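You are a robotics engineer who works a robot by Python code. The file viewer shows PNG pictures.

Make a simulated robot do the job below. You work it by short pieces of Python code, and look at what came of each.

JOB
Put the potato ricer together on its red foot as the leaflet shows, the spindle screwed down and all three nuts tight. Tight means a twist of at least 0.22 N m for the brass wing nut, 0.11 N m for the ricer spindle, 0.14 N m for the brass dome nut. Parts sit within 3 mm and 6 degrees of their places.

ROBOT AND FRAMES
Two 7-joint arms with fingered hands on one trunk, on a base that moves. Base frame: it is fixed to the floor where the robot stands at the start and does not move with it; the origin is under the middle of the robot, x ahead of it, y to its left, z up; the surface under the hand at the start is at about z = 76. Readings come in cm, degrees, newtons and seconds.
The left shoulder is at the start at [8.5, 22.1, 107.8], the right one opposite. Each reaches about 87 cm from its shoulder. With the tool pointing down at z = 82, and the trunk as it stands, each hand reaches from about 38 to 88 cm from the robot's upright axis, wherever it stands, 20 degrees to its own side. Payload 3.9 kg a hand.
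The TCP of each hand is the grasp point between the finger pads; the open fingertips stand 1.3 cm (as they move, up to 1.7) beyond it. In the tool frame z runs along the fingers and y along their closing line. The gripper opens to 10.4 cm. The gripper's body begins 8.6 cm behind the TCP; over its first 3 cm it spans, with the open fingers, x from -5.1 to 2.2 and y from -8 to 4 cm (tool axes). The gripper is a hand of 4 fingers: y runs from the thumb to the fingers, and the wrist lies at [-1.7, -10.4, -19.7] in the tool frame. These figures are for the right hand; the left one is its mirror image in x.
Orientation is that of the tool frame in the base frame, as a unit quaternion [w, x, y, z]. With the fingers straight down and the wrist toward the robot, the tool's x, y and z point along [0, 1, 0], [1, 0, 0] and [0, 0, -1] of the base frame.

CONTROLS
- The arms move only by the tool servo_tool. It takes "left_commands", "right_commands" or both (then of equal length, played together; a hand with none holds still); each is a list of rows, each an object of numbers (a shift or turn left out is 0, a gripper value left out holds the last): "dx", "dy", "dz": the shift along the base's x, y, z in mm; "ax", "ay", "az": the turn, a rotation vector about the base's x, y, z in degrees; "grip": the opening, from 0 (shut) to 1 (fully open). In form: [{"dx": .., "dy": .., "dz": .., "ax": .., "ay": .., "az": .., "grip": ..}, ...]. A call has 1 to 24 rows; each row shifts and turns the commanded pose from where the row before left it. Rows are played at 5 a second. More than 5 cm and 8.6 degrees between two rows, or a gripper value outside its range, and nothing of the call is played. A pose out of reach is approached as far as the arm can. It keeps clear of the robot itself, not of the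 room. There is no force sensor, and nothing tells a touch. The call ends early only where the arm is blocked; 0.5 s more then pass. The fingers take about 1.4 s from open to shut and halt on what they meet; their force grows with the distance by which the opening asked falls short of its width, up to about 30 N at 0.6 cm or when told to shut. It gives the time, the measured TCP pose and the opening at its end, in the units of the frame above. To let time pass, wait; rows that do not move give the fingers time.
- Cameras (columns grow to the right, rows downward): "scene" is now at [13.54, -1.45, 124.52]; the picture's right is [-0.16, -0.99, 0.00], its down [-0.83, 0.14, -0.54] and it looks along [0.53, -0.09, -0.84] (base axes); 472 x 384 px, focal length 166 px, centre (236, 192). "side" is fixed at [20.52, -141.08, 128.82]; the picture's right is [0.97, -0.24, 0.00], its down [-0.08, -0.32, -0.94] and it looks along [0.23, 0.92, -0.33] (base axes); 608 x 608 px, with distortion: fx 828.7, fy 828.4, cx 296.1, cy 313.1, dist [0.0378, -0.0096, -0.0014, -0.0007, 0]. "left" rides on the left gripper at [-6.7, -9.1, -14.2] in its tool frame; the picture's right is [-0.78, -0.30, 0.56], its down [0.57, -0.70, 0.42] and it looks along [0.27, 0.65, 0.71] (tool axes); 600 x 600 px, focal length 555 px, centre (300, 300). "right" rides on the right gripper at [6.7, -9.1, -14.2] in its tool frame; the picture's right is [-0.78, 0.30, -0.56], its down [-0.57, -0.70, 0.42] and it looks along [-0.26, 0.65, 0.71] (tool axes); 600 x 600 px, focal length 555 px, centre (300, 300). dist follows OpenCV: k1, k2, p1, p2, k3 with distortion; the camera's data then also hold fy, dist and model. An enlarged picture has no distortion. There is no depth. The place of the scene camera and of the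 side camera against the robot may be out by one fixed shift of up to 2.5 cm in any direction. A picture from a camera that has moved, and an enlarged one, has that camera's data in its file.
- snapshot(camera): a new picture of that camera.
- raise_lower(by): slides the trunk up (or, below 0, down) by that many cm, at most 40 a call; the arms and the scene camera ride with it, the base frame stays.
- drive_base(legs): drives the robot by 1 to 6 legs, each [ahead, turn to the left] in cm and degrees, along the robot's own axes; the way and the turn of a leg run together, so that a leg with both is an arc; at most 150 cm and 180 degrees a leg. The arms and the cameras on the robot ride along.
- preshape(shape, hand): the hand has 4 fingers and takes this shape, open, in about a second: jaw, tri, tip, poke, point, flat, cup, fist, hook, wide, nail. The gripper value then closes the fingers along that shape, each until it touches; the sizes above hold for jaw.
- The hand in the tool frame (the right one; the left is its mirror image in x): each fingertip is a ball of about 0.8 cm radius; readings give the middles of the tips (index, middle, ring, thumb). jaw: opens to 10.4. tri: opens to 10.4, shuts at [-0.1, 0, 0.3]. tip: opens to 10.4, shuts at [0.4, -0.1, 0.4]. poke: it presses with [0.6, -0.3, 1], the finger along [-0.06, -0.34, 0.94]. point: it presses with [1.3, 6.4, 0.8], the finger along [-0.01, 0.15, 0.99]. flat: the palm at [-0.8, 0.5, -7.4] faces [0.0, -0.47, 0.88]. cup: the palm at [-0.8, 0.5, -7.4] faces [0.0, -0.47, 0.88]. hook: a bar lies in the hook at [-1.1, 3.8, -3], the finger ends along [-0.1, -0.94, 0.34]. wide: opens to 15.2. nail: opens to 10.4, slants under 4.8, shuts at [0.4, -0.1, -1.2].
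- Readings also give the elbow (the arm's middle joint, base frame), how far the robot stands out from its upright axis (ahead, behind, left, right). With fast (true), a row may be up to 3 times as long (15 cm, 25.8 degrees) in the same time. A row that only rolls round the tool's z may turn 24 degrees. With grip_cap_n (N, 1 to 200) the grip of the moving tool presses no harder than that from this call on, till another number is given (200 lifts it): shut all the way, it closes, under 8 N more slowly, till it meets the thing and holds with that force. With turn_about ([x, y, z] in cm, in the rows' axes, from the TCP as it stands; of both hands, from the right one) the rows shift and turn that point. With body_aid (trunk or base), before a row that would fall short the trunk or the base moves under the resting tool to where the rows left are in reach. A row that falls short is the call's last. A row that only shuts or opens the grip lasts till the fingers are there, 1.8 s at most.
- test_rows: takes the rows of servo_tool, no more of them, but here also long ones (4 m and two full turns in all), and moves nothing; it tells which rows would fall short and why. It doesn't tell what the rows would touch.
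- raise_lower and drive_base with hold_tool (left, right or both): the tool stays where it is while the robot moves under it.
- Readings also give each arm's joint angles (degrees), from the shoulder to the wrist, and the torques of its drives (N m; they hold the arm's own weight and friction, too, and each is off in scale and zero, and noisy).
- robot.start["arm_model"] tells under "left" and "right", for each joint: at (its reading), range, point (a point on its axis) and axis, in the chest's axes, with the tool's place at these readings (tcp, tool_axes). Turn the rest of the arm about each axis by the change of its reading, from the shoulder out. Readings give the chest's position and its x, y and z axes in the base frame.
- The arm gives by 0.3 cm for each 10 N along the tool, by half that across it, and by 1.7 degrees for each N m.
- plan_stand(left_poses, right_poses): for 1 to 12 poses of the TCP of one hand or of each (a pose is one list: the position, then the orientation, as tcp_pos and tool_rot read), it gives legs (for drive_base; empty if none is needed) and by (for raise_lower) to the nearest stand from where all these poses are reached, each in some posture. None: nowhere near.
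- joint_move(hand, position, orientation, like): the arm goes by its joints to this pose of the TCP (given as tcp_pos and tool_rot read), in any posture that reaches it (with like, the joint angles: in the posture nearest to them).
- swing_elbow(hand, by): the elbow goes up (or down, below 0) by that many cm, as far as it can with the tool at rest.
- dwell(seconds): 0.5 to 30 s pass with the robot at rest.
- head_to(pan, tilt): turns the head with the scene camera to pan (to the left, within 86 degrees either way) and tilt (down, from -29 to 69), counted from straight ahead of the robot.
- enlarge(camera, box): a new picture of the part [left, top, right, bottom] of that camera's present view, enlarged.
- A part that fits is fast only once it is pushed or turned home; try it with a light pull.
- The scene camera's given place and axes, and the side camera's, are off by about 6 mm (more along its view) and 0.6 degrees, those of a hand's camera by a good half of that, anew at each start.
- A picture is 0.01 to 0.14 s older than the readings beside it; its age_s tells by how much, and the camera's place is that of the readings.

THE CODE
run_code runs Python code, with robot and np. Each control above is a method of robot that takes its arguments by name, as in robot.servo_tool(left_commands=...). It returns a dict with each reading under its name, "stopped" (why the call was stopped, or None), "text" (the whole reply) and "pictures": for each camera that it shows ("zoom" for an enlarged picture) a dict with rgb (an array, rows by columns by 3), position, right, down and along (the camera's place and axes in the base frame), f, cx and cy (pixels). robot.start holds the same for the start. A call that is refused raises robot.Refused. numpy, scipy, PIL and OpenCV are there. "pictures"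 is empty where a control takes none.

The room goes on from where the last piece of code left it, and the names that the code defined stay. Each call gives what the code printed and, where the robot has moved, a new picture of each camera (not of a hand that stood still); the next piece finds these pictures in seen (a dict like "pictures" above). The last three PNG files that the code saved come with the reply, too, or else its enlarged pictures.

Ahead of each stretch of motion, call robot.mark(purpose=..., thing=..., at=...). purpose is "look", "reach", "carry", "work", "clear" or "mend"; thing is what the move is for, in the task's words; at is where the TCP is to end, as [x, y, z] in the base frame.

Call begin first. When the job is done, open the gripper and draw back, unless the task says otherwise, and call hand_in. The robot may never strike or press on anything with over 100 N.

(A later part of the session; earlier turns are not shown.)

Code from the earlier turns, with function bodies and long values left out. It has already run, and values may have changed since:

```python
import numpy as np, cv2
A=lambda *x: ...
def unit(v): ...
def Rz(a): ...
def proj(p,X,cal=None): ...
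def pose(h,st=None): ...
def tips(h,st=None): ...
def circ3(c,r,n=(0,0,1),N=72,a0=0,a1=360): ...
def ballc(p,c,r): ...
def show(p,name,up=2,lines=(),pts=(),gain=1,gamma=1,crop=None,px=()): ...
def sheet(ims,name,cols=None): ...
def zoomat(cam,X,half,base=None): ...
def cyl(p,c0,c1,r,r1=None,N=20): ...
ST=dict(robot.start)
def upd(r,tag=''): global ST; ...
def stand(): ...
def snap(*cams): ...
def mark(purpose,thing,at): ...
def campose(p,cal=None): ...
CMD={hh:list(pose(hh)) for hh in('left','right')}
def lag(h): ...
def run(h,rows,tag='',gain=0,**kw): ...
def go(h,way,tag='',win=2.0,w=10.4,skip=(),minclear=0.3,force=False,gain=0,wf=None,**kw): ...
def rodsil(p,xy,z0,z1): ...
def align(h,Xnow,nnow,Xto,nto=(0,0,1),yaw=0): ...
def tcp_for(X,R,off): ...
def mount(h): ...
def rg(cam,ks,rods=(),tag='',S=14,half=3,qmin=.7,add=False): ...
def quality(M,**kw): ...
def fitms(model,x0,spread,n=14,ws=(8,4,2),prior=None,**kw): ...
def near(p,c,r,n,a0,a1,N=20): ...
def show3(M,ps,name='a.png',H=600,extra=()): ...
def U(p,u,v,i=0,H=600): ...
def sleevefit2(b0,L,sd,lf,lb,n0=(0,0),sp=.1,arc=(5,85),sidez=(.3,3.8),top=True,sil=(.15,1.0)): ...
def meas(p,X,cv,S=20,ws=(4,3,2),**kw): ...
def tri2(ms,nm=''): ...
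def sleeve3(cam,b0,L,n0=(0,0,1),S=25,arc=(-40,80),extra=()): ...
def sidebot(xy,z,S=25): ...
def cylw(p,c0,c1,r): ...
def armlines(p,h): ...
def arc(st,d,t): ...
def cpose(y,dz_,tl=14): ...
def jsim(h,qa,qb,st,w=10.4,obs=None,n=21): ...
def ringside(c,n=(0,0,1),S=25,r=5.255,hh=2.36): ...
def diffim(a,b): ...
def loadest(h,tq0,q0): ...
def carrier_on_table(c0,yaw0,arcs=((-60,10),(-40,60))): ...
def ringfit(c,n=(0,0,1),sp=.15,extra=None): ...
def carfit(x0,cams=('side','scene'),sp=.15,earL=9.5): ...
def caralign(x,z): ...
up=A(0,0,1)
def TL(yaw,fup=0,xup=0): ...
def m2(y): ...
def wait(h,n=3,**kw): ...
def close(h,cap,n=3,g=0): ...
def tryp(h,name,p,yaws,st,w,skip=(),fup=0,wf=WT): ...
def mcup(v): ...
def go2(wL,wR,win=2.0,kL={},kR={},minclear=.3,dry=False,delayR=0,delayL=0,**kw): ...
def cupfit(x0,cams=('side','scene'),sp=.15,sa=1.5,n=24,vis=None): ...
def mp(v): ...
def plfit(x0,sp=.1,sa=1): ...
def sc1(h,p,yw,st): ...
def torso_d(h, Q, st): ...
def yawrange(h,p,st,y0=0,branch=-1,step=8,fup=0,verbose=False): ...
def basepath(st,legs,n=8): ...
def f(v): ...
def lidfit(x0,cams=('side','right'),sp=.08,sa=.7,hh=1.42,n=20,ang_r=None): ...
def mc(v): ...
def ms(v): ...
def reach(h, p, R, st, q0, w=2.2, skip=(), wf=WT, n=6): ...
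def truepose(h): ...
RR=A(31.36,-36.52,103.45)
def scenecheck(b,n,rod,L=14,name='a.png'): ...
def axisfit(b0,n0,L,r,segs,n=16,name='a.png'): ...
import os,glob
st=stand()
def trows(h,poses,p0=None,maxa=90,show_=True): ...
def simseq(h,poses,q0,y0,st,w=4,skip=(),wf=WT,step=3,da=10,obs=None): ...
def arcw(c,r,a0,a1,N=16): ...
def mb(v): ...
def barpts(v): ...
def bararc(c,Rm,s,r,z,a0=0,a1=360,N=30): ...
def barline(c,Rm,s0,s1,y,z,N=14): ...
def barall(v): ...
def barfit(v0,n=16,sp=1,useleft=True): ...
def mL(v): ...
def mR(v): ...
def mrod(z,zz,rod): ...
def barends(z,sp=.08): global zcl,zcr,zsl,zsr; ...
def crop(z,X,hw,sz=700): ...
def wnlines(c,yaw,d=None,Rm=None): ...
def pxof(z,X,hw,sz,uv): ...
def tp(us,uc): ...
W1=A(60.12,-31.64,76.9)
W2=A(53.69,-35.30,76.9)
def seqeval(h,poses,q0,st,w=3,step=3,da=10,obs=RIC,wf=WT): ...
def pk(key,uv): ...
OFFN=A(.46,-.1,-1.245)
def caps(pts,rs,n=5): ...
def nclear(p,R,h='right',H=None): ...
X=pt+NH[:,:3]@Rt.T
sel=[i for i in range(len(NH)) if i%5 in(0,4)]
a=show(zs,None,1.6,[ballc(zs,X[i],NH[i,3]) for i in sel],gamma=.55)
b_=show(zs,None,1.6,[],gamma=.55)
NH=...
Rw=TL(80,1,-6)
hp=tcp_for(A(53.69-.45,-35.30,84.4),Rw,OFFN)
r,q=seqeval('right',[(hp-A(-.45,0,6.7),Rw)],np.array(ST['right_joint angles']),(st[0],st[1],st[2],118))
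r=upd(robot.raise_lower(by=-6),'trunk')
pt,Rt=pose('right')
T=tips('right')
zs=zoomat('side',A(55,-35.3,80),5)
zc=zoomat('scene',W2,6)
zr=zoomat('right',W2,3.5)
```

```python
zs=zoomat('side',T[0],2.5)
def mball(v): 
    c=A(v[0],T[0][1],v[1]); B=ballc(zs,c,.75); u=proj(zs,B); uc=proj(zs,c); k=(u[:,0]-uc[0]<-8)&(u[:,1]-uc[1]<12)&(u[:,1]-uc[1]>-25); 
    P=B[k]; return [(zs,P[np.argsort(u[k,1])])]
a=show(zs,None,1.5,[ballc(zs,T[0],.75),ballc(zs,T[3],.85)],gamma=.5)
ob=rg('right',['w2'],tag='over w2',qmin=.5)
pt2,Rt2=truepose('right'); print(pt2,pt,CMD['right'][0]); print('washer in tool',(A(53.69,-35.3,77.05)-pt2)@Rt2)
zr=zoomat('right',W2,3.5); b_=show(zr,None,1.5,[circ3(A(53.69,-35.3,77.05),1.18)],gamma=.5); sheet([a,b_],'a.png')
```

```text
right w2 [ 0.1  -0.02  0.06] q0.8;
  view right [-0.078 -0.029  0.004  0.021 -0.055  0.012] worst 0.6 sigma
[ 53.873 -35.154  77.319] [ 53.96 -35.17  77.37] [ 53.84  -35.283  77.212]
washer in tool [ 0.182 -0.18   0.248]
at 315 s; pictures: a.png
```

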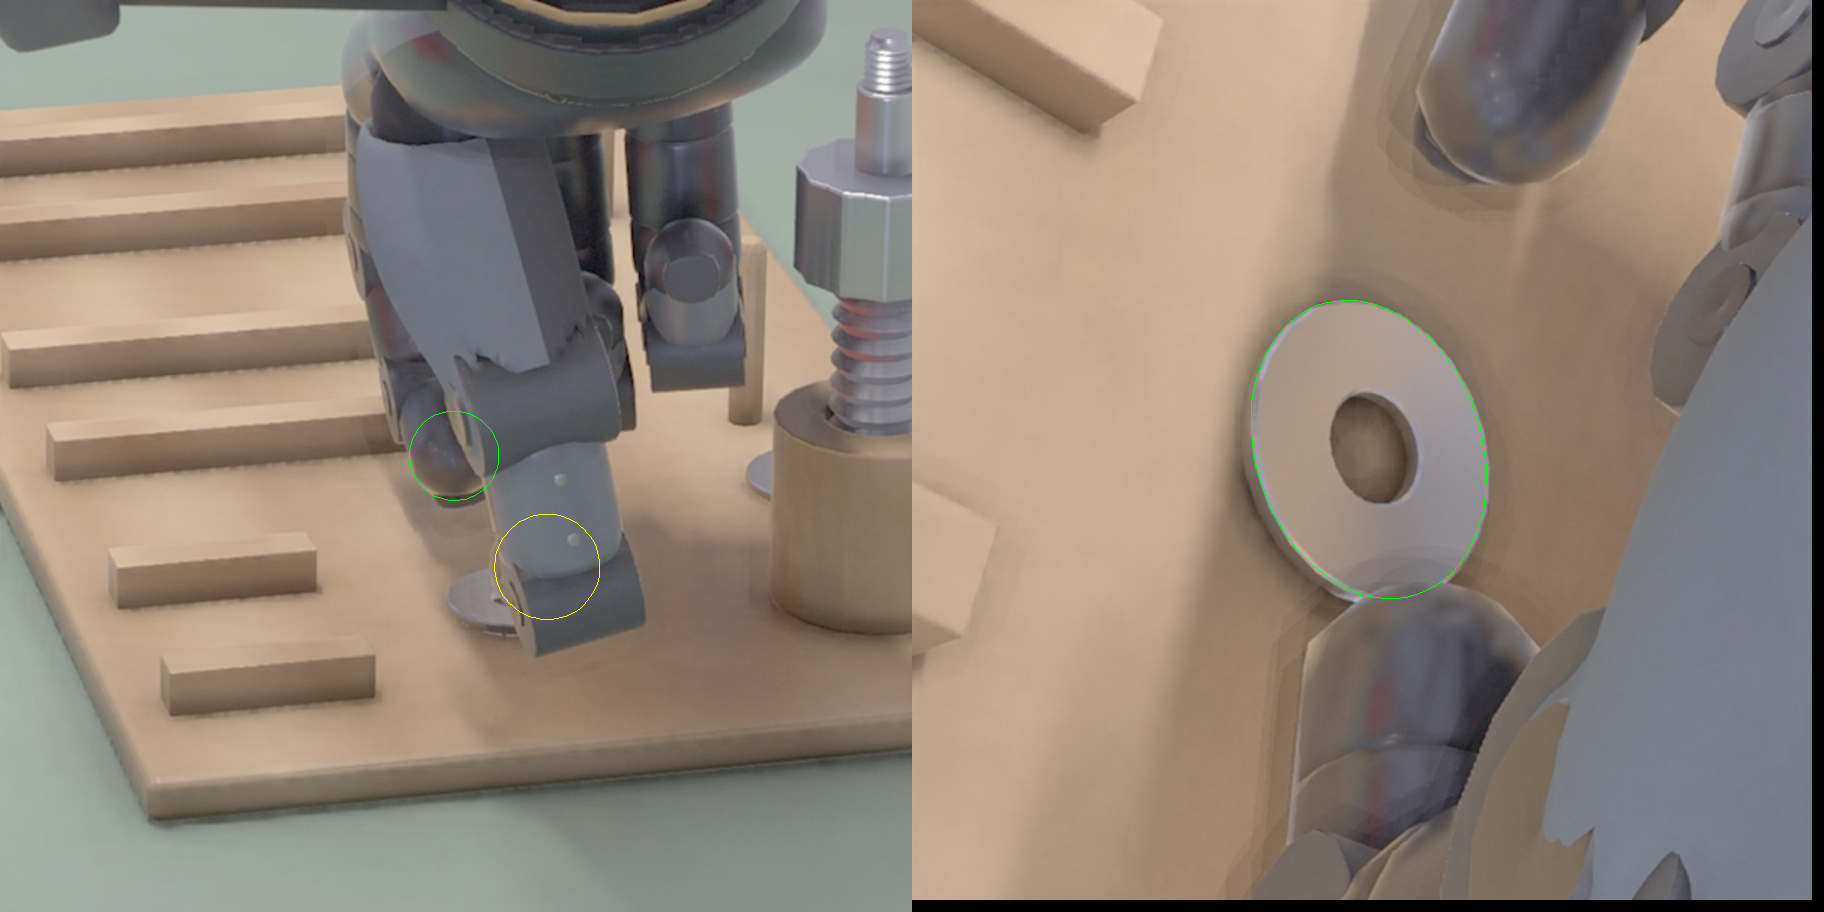

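```python
run('right',[dict(dx=2.0,dy=-.9,dz=-4),dict(dz=-3.5),dict(dz=-2.3)],'nails down')
z_=pose('right')[0]
close('right',5,n=4)
snap('side','right')
pt,Rt=pose('right'); T=tips('right'); print(z_,pt,T.round(2),((T-pt)@Rt).round(2))
zs=zoomat('side',A(54.5,-35.3,78.5),3); zr=zoomat('right',W2,2.5)
sheet([show(z,None,1.5,[circ3(A(53.69,-35.3,77.05),1.18)],gamma=.5) for z in(zs,zr)],'a.png')
```

```text
[nails down] lag [0.25 0.05 0.28] [-0.01 -0.01 -0.06] w 3.54
  [close] lag [0.25 0.03 0.29] [-0.13  0.    0.05] w 1.64
[ 54.29 -35.32  76.51] [ 54.29 -35.34  76.52] [[ 53.61 -33.84  77.66]
 [ 54.82 -35.75  81.74]
 [ 56.54 -36.55  82.77]
 [ 53.78 -37.24  77.81]] [[ 0.81  1.38 -1.21]
 [-1.14 -0.23 -5.13]
 [-3.07 -0.71 -5.97]
 [ 0.03 -1.94 -1.33]]
at 318 s; pictures: scene, right, side, a.png
```

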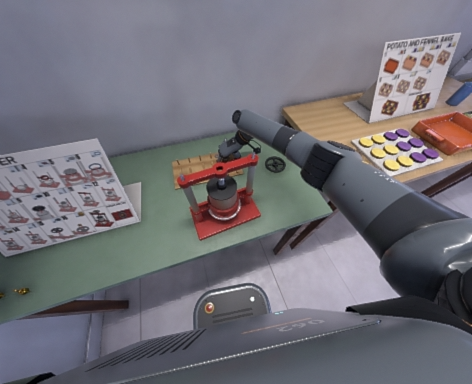

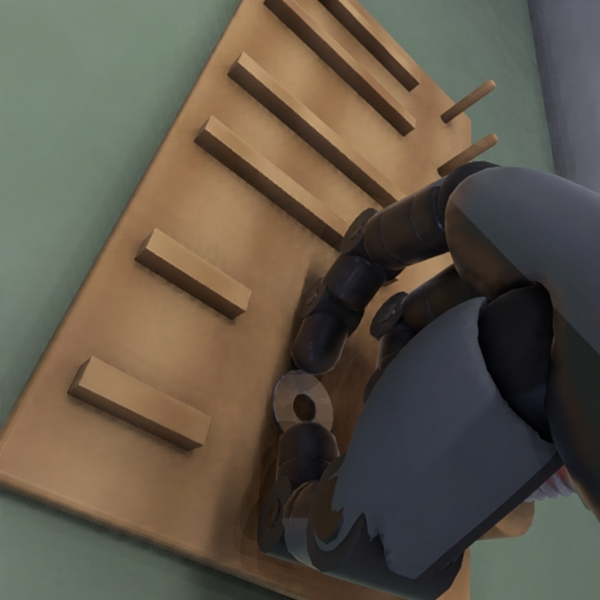

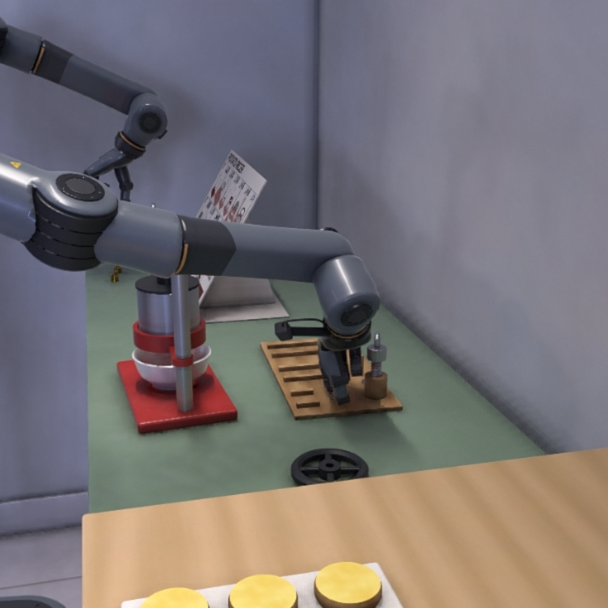

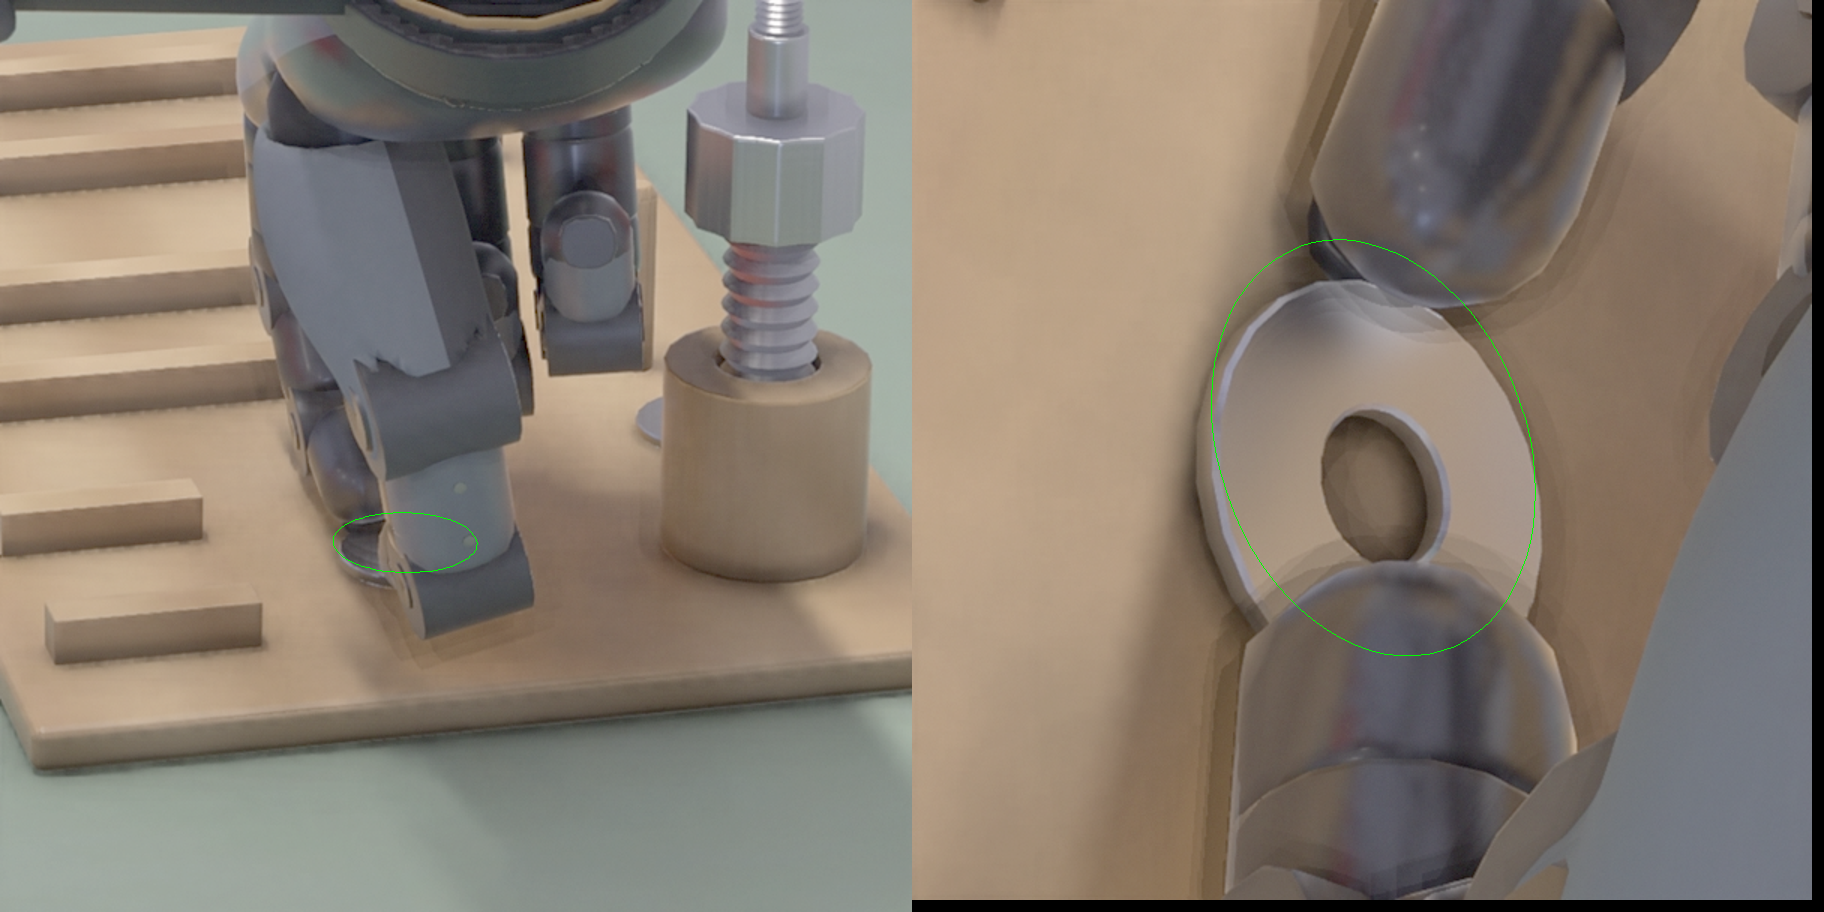

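```python
mark('carry','washer',[31.4,-36.5,104])
run('right',[dict(dz=4),dict(dz=8,dx=-1.5),dict(dz=8,dx=-1.5)],'lift washer')
snap('side','right')
pt,Rt=pose('right'); T=tips('right'); print(pt,T.round(2),((T-pt)@Rt).round(2))
zs=zoomat('side',(T[0]+T[3])/2,3); zr=zoomat('right',(T[0]+T[3])/2-A(0,0,.6),2.5)
sheet([show(z,None,1.5,[],gamma=.5) for z in(zs,zr)],'a.png')
```

```text
[lift washer] lag [0.11 0.02 0.15] [-0.14 -0.11  0.05] w 1.63
[ 53.85 -35.35  78.38] [[ 53.16 -33.85  79.52]
 [ 54.32 -35.71  84.05]
 [ 56.03 -36.3   84.96]
 [ 53.34 -37.25  79.67]] [[ 0.81  1.38 -1.21]
 [-1.13 -0.19 -5.58]
 [-3.   -0.46 -6.3 ]
 [ 0.03 -1.94 -1.33]]
at 319 s; pictures: scene, right, side, a.png
```

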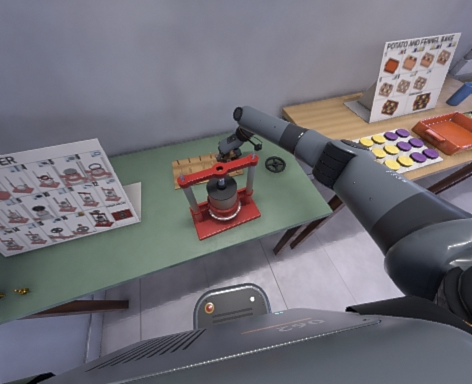

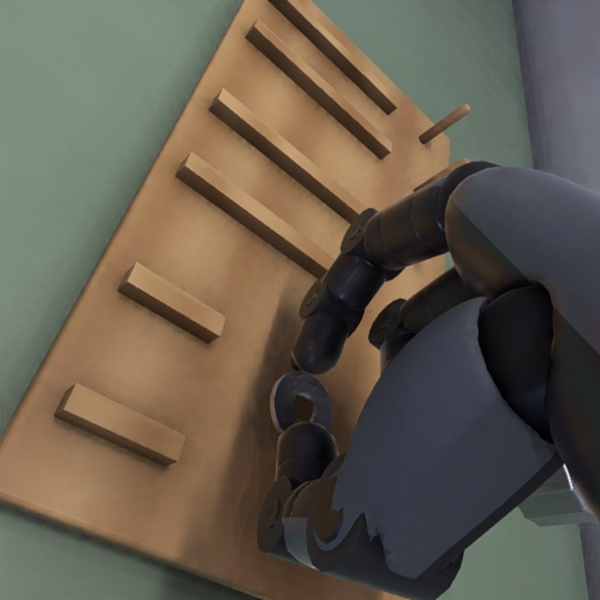

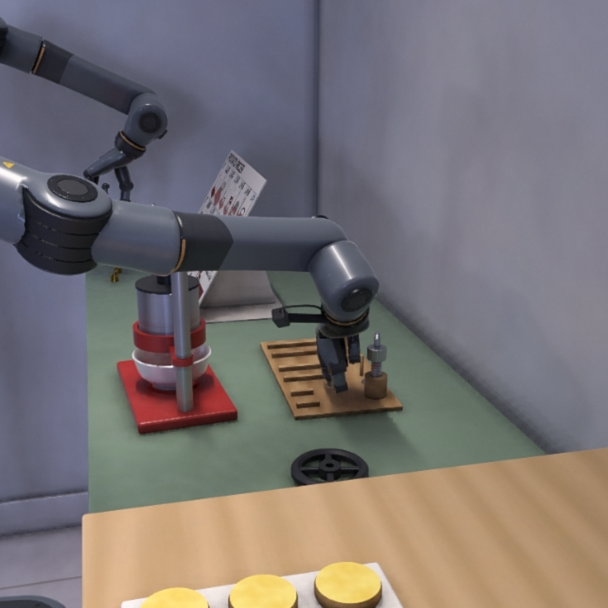

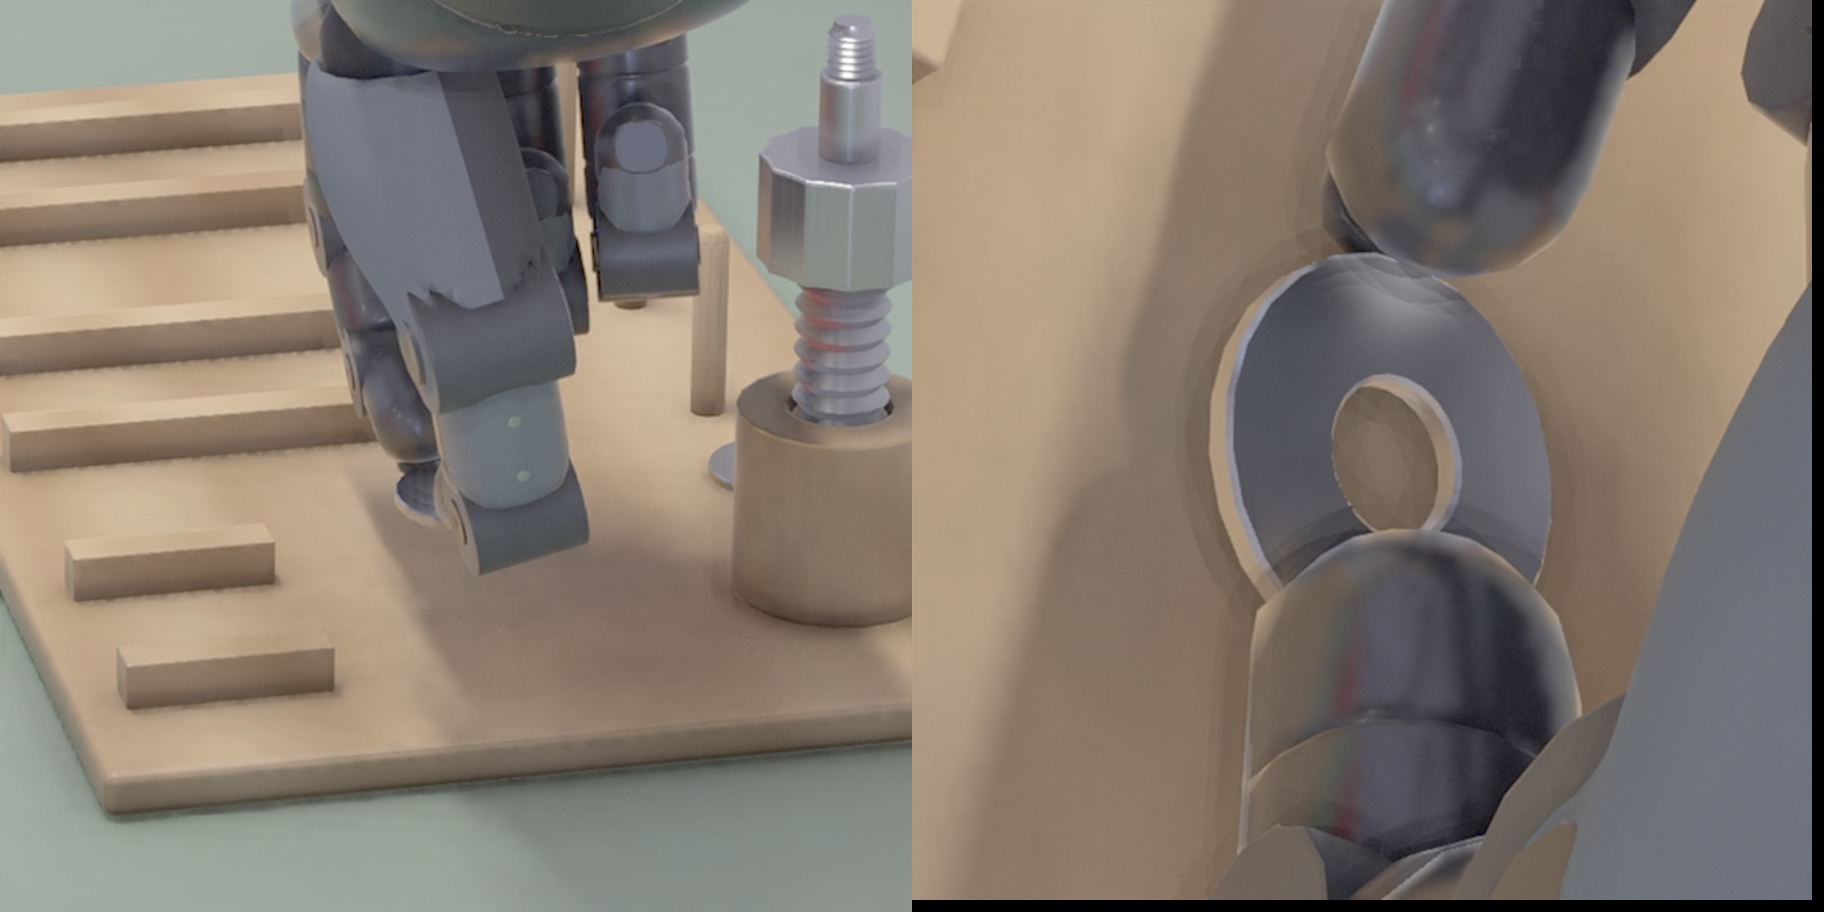

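```python
def washfit(c0,n0=(0,0),cams=('right','side'),arcs={'right':(-150,150),'side':(-130,-40)},n=16,sp=.07,sa=3,name='a.png',extra=()):
    Z={k:zoomat(k,c0,2.5) for k in cams}
    th=tips('right')[3]
    def vis(z,P):
        c,_=campose(z); d=unit(th-c) if False else None
        V=P-c; V=V/np.linalg.norm(V,axis=1)[:,None]; ok=np.ones(len(P),bool)
        pt,Rt=pose('right'); T=tips('right'); S=[(T[3],.95),(T[0],.8)]+[(T[3]+Rt@A(-.12*k,-1.1*k,-.42*k),1.05) for k in(1,2)]+[(T[0]+Rt@A(.1*k,1.0*k,-.35*k),.9) for k in(1,2)]+[(pt+Rt@A(0,-4.8,-3.8),1.2)]
        for s,r in S:
            t=V@(s-c); dd=np.linalg.norm(s-c-V*t[:,None],axis=1); ok&=~((dd<r)&(t<np.linalg.norm(P-c,axis=1)+.3))
        return ok
    masks={}
    def m(v):
        nn=unit(A(np.radians(v[3]),np.radians(v[4]),1)); cc=A(*v[:3]); M=[]
        for k,z in Z.items():
            Ls=[near(z,cc,1.18,nn,90,270,24),near(z,cc-nn*.16,1.18,nn,-80,80,20)]+([circ3(cc,.47,nn,N=24)] if k!='side' else [])
            for j,P in enumerate(Ls):
                if (k,j) not in masks: masks[k,j]=vis(z,P)
                ok=masks[k,j]; idx=np.where(ok)[0]
                for g_ in np.split(idx,np.where(np.diff(idx)>1)[0]+1):
                    if len(g_)>=3: M.append((z,P[g_]))
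        return M
    x0=[*c0,*n0]; m(x0)
    x=fitms(m,x0,[sp,sp,sp,sa,sa],n=n,prior=[1,1,1,20,20]); 
    sheet([show(z,None,700/z['rgb'].shape[0],[mm[1] for mm in m(x) if mm[0] is z]+list(extra),gamma=.5) for z in Z.values()],name)
    pt,Rt=pose('right'); nn=unit(A(np.radians(x[3]),np.radians(x[4]),1)); print('washer',x.round(2),'in tool',((x[:3]-pt)@Rt).round(2),(nn@Rt).round(3)); return A(*x[:3]),nn
wc,wn=washfit(A(53.35,-35.6,78.95))
```

```text
fit [ 53.504 -35.476  78.967  -0.992  -1.509] q ['0.38', '0.38', '0.38', '0.38']
washer [ 53.5  -35.48  78.97  -0.99  -1.51] in tool [ 0.25 -0.17 -0.62] [-0.094 -0.014 -0.995]
at 319 s; pictures: a.png
```

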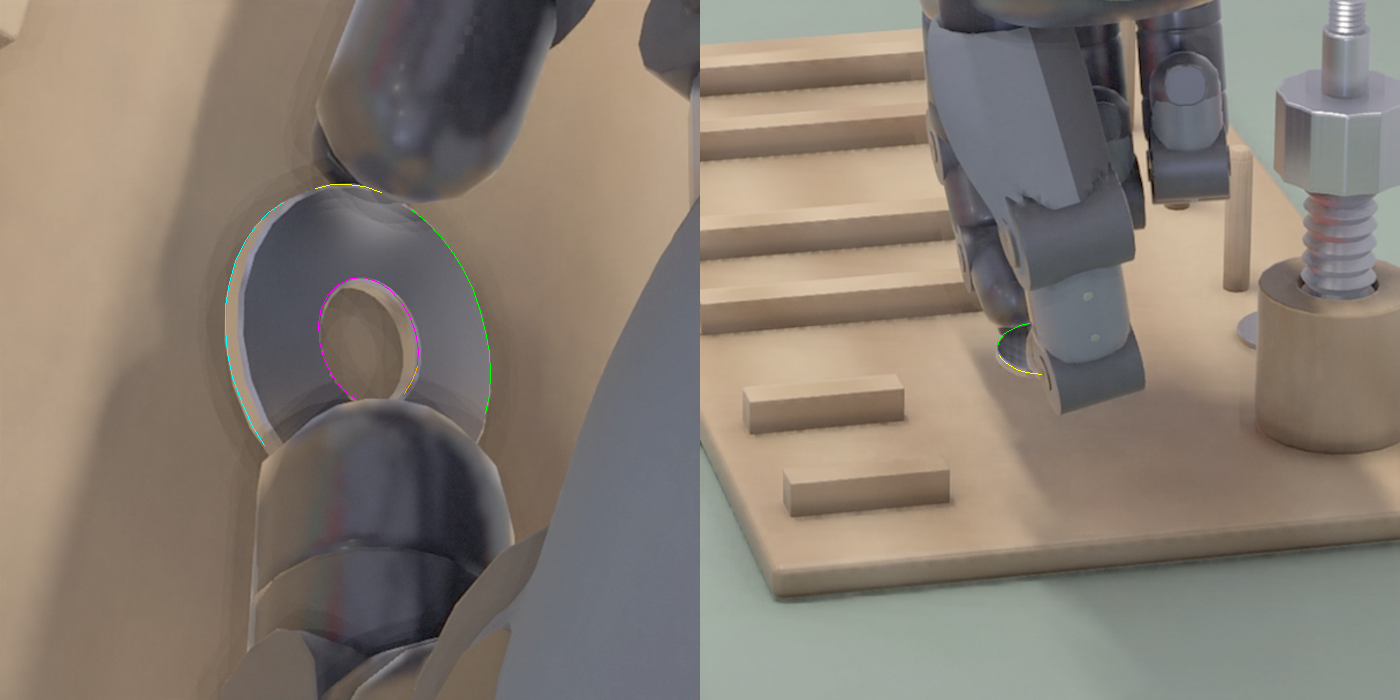

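```python
CMD['right'][0]=CMD['right'][0]+A(.1,.05,.14)
pt,Rt=CMD['right']; WOFF=(wc-pt)@Rt; WNRM=wn@Rt; print(WOFF)
r=upd(robot.raise_lower(by=6),'trunk')
for h in CMD: CMD[h][0]=CMD[h][0]+A(0,0,6)
print(lag('right'),lag('left'),stand())
p,R=CMD['right']
p1,R1=align('right',p+R@WOFF,R@WNRM,RR+A(0,0,.65),yaw=25); print(p1)
way=[dict(p=p+A(-.8,0,5),R=R,v=2.5),dict(p=A(46,-37,101),R=Rz(10)@R,v=3.5),dict(p=p1+A(4,0,1.8),R=R1,v=3.5),dict(p=p1,R=R1,v=1.5)]
go('right',way,'washer to rod',w=2,wf=(None,'c','c'),skip=('spindle','rodR'))
snap('side','right','scene')
ob=rg('right',[],rods=[('rodL',101.8,103.2)],tag='w over',qmin=.7)
wc,wn=washfit(RR+A(0,0,.65),cams=('right','side','scene'),extra=[circ3(RR,.3),circ3(RR-A(0,0,1.8),.395),circ3(RR-A(0,0,1.8),1.5)])
```

```text
[ 0.24  -0.198 -0.627]
(array([-0.04 , -0.107, -0.042]), array([-0.018, -0.01 ,  0.057])) (array([-0.03,  0.11, -0.15]), array([ 0.127,  0.223, -0.247])) (-12.57, -17.130000000000003, np.float64(-8.56929710794091), 124.21)
[ 31.597 -36.258 103.495]
sim: rows 15 min clear 0.5 bar at row 15.0 end clear 0.5 bar min margin 25 max err 0.01 q end [ 54.  72. -47. 119. 116. -72. -61.] 
  [washer to rod] lag [ 0.02 -0.07 -0.05] [0.29 0.09 0.17] w 1.63
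   right rodL [ 0.09 -0.01  0.  ] q0.1;
  fit [ 31.294 -36.659 104.075   1.468   0.578] q ['0.33', '0.32', '0.31', '0.31']
washer [ 31.29 -36.66 104.07   1.47   0.58] in tool [ 0.34 -0.24 -0.66] [-0.119 -0.003 -0.993]
at 323 s; pictures: scene, right, left, side
```

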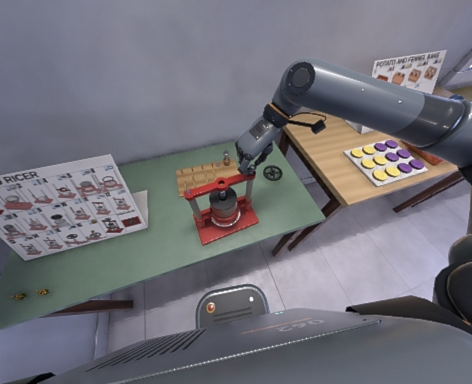

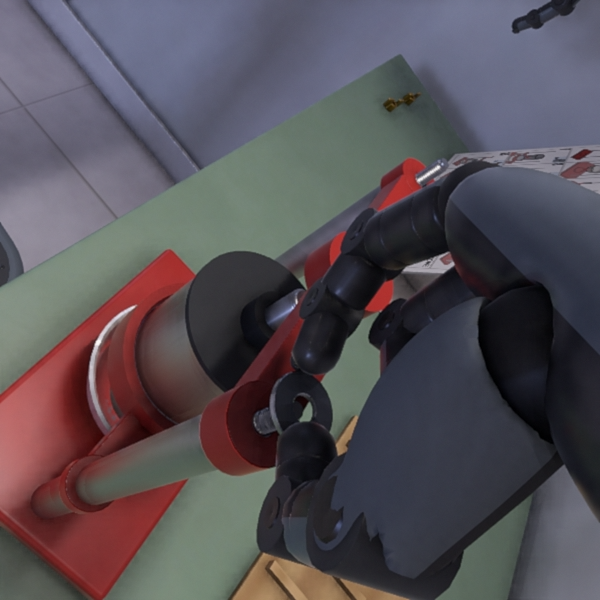

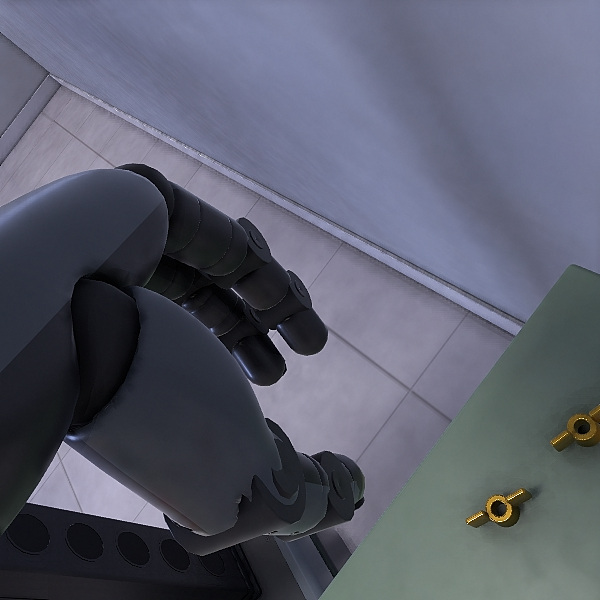

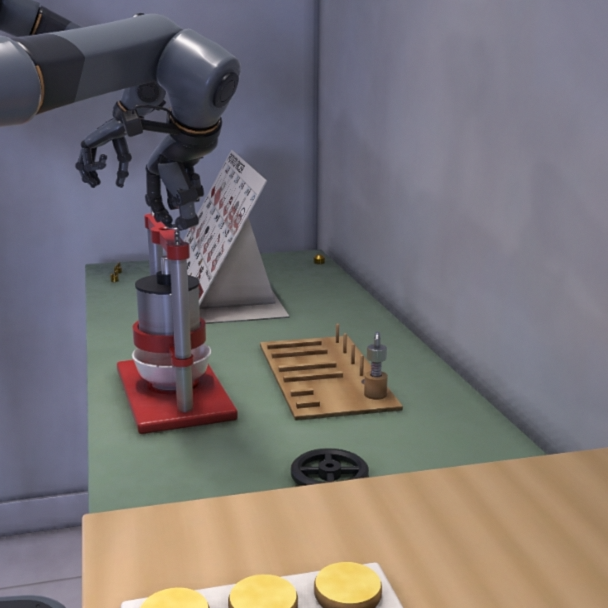

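```python
def endreg(rod):
    """register hand view on the bar end boss and rod thread; returns offset of seen rod from its known place"""
    zr=zoomat('right',rod-A(0,0,2),3); zs=zoomat('side',rod-A(0,0,1),3); zc=zoomat('scene',rod-A(0,0,1),3); out={}; MM=[]
    for nm,z in(('right',zr),('side',zs),('scene',zc)):
        c,_=campose(z); d=unit(A(*(rod-c)[:2],0)); e=np.cross(up,d)
        m=lambda v,z=z,e=e:[(z,l) for l in cyl(z,rod+e*v[0]-A(0,0,1.7),rod+e*v[0]-A(0,0,1.0 if z is zr else .5),.385)]+([(z,near(z,rod+e*v[0]+d*v[1]-A(0,0,1.8),.46,up,-70,70,12))] if z is zr else [])
        v=fitms(m,[0,0],[.05,.05],n=6,prior=[1,1]); out[nm]=e*v[0]+(d*v[1] if z is zr else 0); MM+=m(v)
    print({k:v.round(2) for k,v in out.items()}); return out,MM,[zr,zs,zc]
o,MM,zz=endreg(RR)
ex=[circ3(wc,1.18,wn),circ3(wc,.47,wn),circ3(RR,.3)]
sheet([show(z,None,600/z['rgb'].shape[0],[mm[1] for mm in MM if mm[0] is z]+ex,gamma=.55) for z in zz],'b.png')
```

```text
fit [-0.046  0.2  ] q ['0.38', '0.36', '0.36', '0.33']
  fit [-0.011  0.01 ] q ['0.58', '0.58', '0.58', '0.58']
  fit [-0.015  0.01 ] q ['0.46', '0.46', '0.46', '0.46']
{'right': array([0.13, 0.16, 0.  ]), 'side': array([ 0.01, -0.  ,  0.  ]), 'scene': array([-0.01, -0.01,  0.  ])}
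at 323 s; pictures: none, as the robot has not moved
```

View b.png

```text
The path b.png is not an absolute path, it should start with `/`. Maybe you meant /b.png?
```

```python
print(os.getcwd(),[(f,os.path.getmtime(f)) for f in glob.glob('*.png')][:10])
```

```text
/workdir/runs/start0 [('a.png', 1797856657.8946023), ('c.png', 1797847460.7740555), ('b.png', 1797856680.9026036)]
at 323 s; pictures: none, as the robot has not moved
```

View /workdir/runs/start0/b.png

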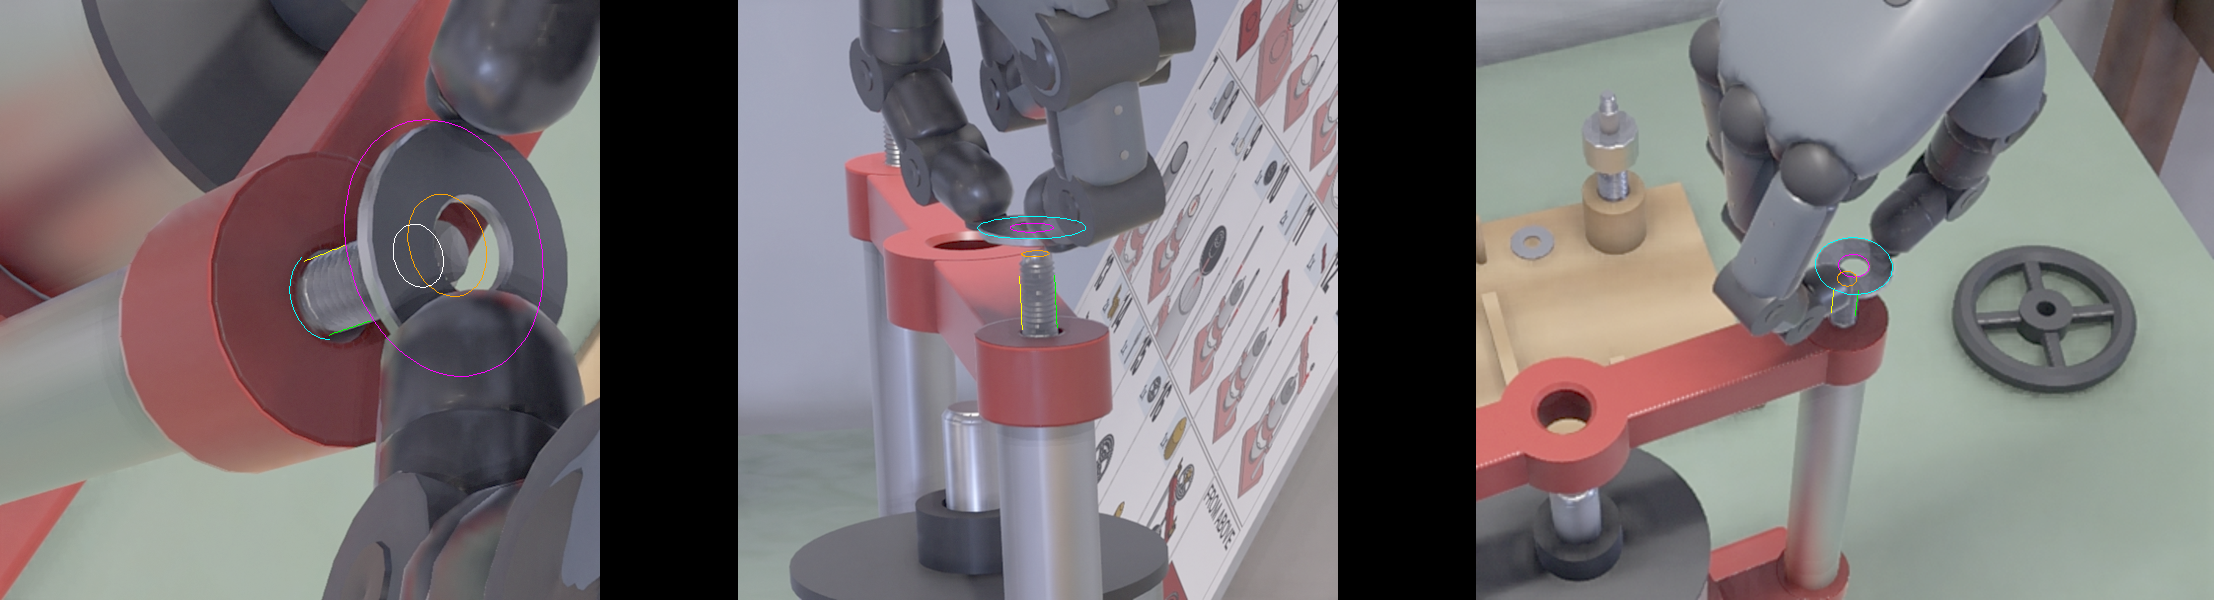

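View /workdir/runs/start0/a.png

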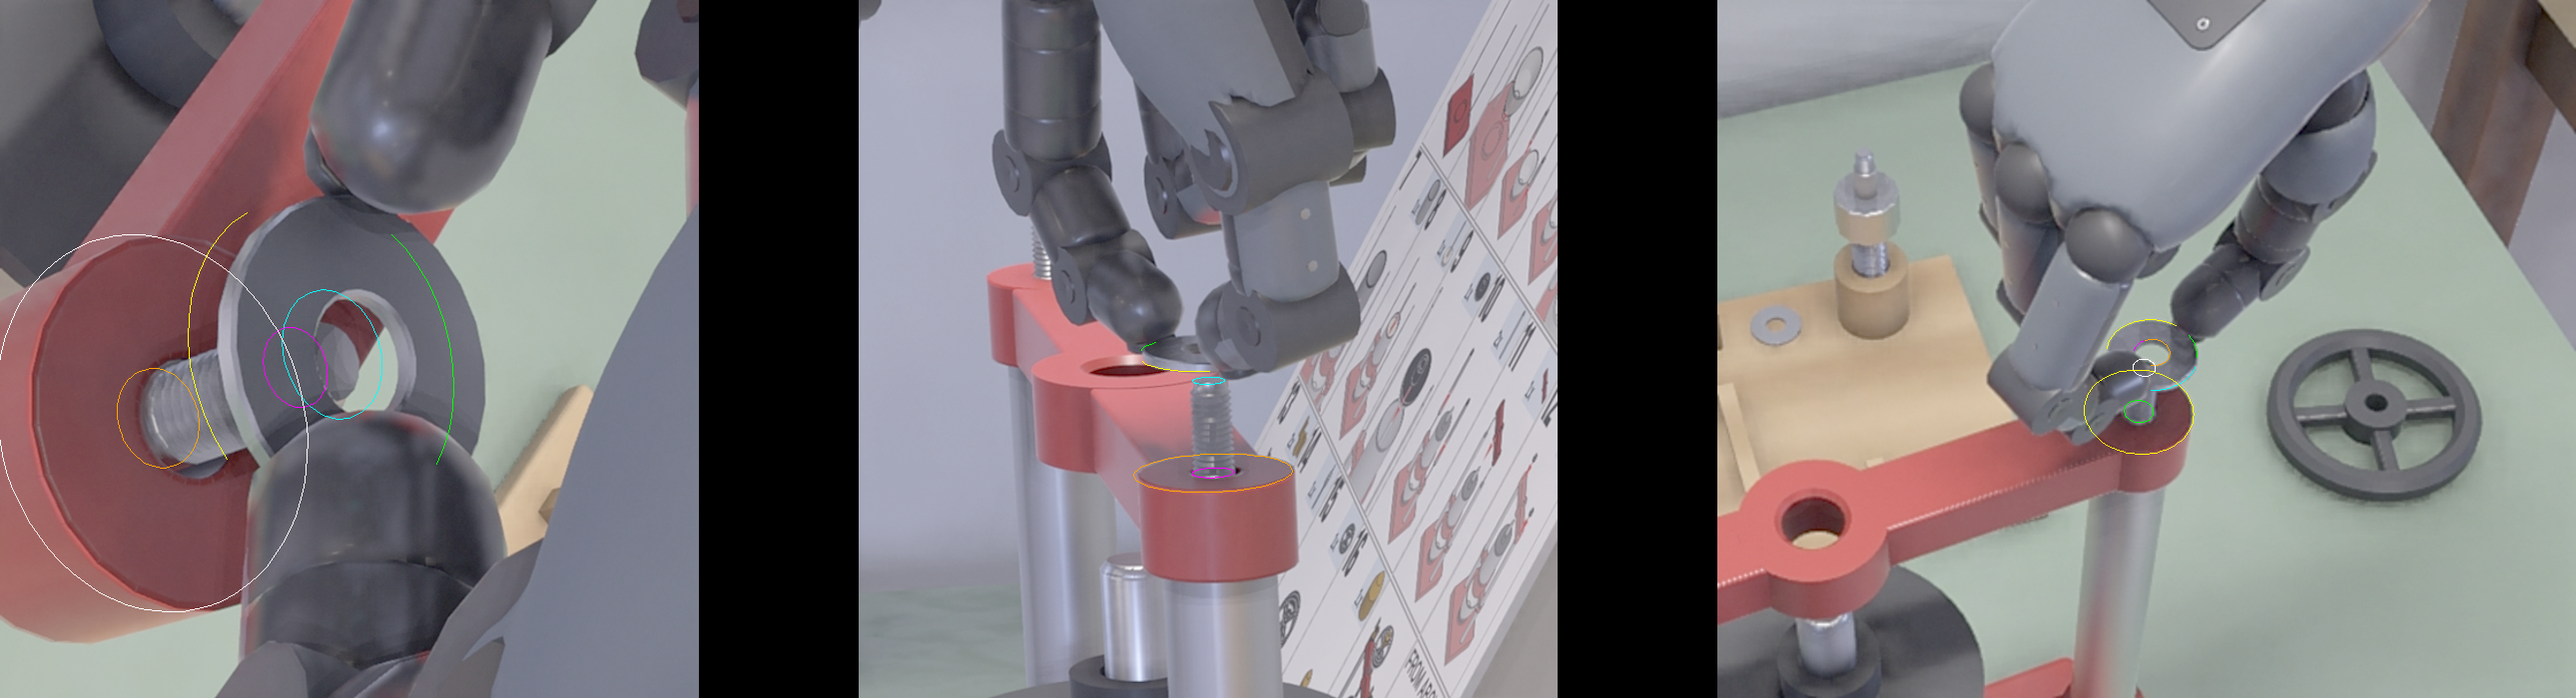

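```python
run('right',[dict(dx=.7,dy=1.3,dz=-1.5),dict(dz=-1.5),dict(dz=-1.5)],'washer start')
snap('side','right','scene')
wc,wn=washfit(RR+A(0,0,.17),cams=('side','scene'),extra=[circ3(RR,.3)],name='b.png')
zr=zoomat('right',RR,2.5); sheet([show(zr,None,1.2,[],gamma=.5)],'a.png')
```

```text
[washer start] lag [-0.18  0.06  0.03] [0.16 0.19 0.17] w 1.46
  fit [ 31.267 -36.371 103.673  -1.287   4.607] q ['0.50', '0.50', '0.50', '0.49']
washer [ 31.27 -36.37 103.67  -1.29   4.61] in tool [ 0.24 -0.24 -0.61] [-0.089  0.075 -0.993]
at 324 s; pictures: scene, right, side, b.png, a.png
```

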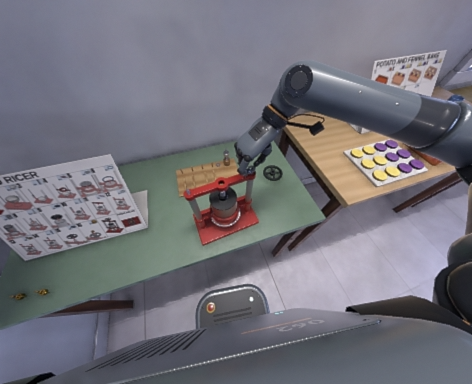

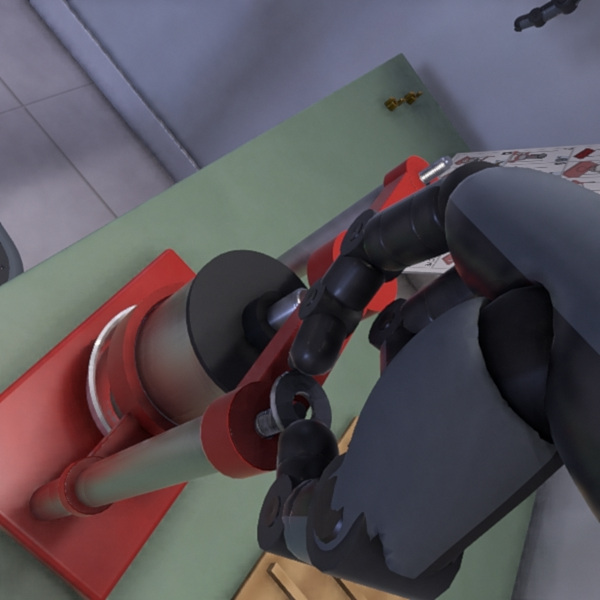

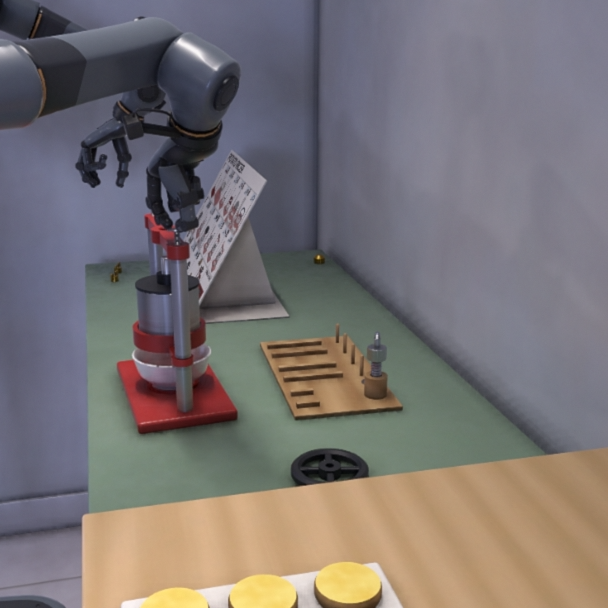

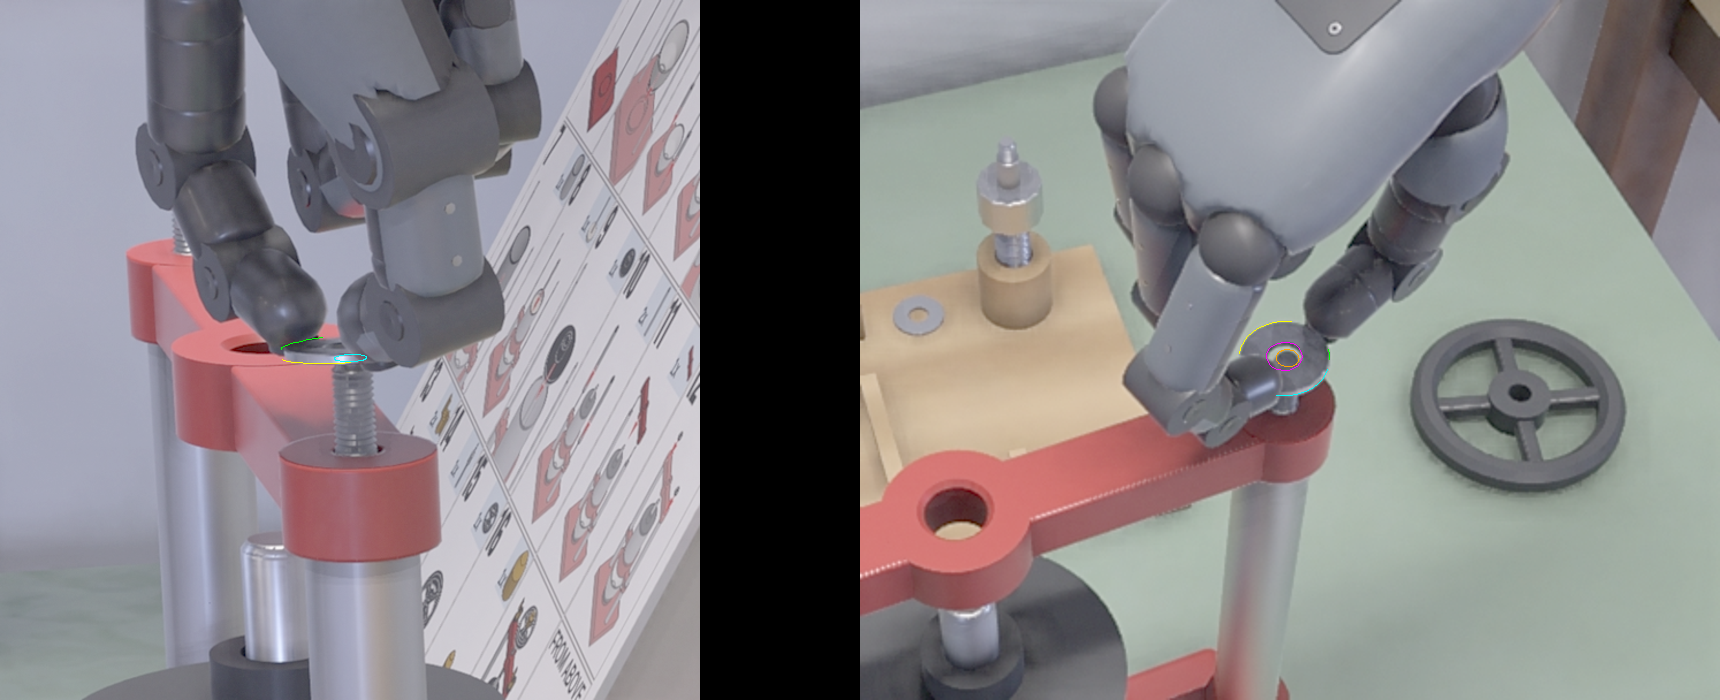

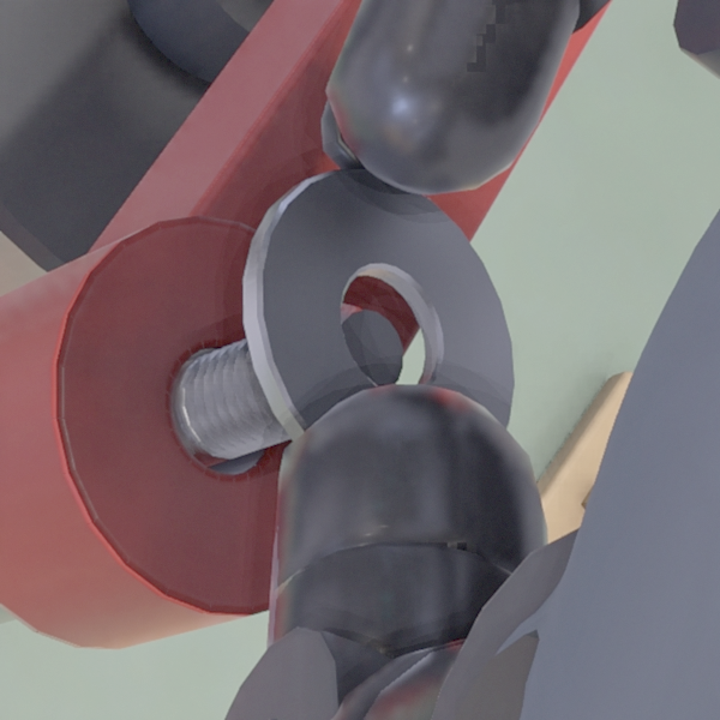

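```python
run('right',[dict(dx=.6,dy=-1.0,dz=-.5),dict(dz=-1.5),dict(dz=-2),dict(dz=-2)],'washer on')
snap('side','right','scene')
wc,wn=washfit(RR+A(0,0,-.38),n0=(-1,3),cams=('side','scene'),extra=[circ3(RR,.3)],name='b.png')
zr=zoomat('right',RR,2.5); sheet([show(zr,None,1.2,[],gamma=.5)],'a.png')
```

```text
[washer on] lag [-0.12 -0.1   0.  ] [0.16 0.19 0.17] w 1.47
  fit [ 31.353 -36.486 103.071  -1.292   4.762] q ['0.55', '0.54', '0.54', '0.54']
washer [ 31.35 -36.49 103.07  -1.29   4.76] in tool [ 0.23 -0.09 -0.64] [-0.089  0.078 -0.993]
at 325 s; pictures: scene, right, side, b.png, a.png
```

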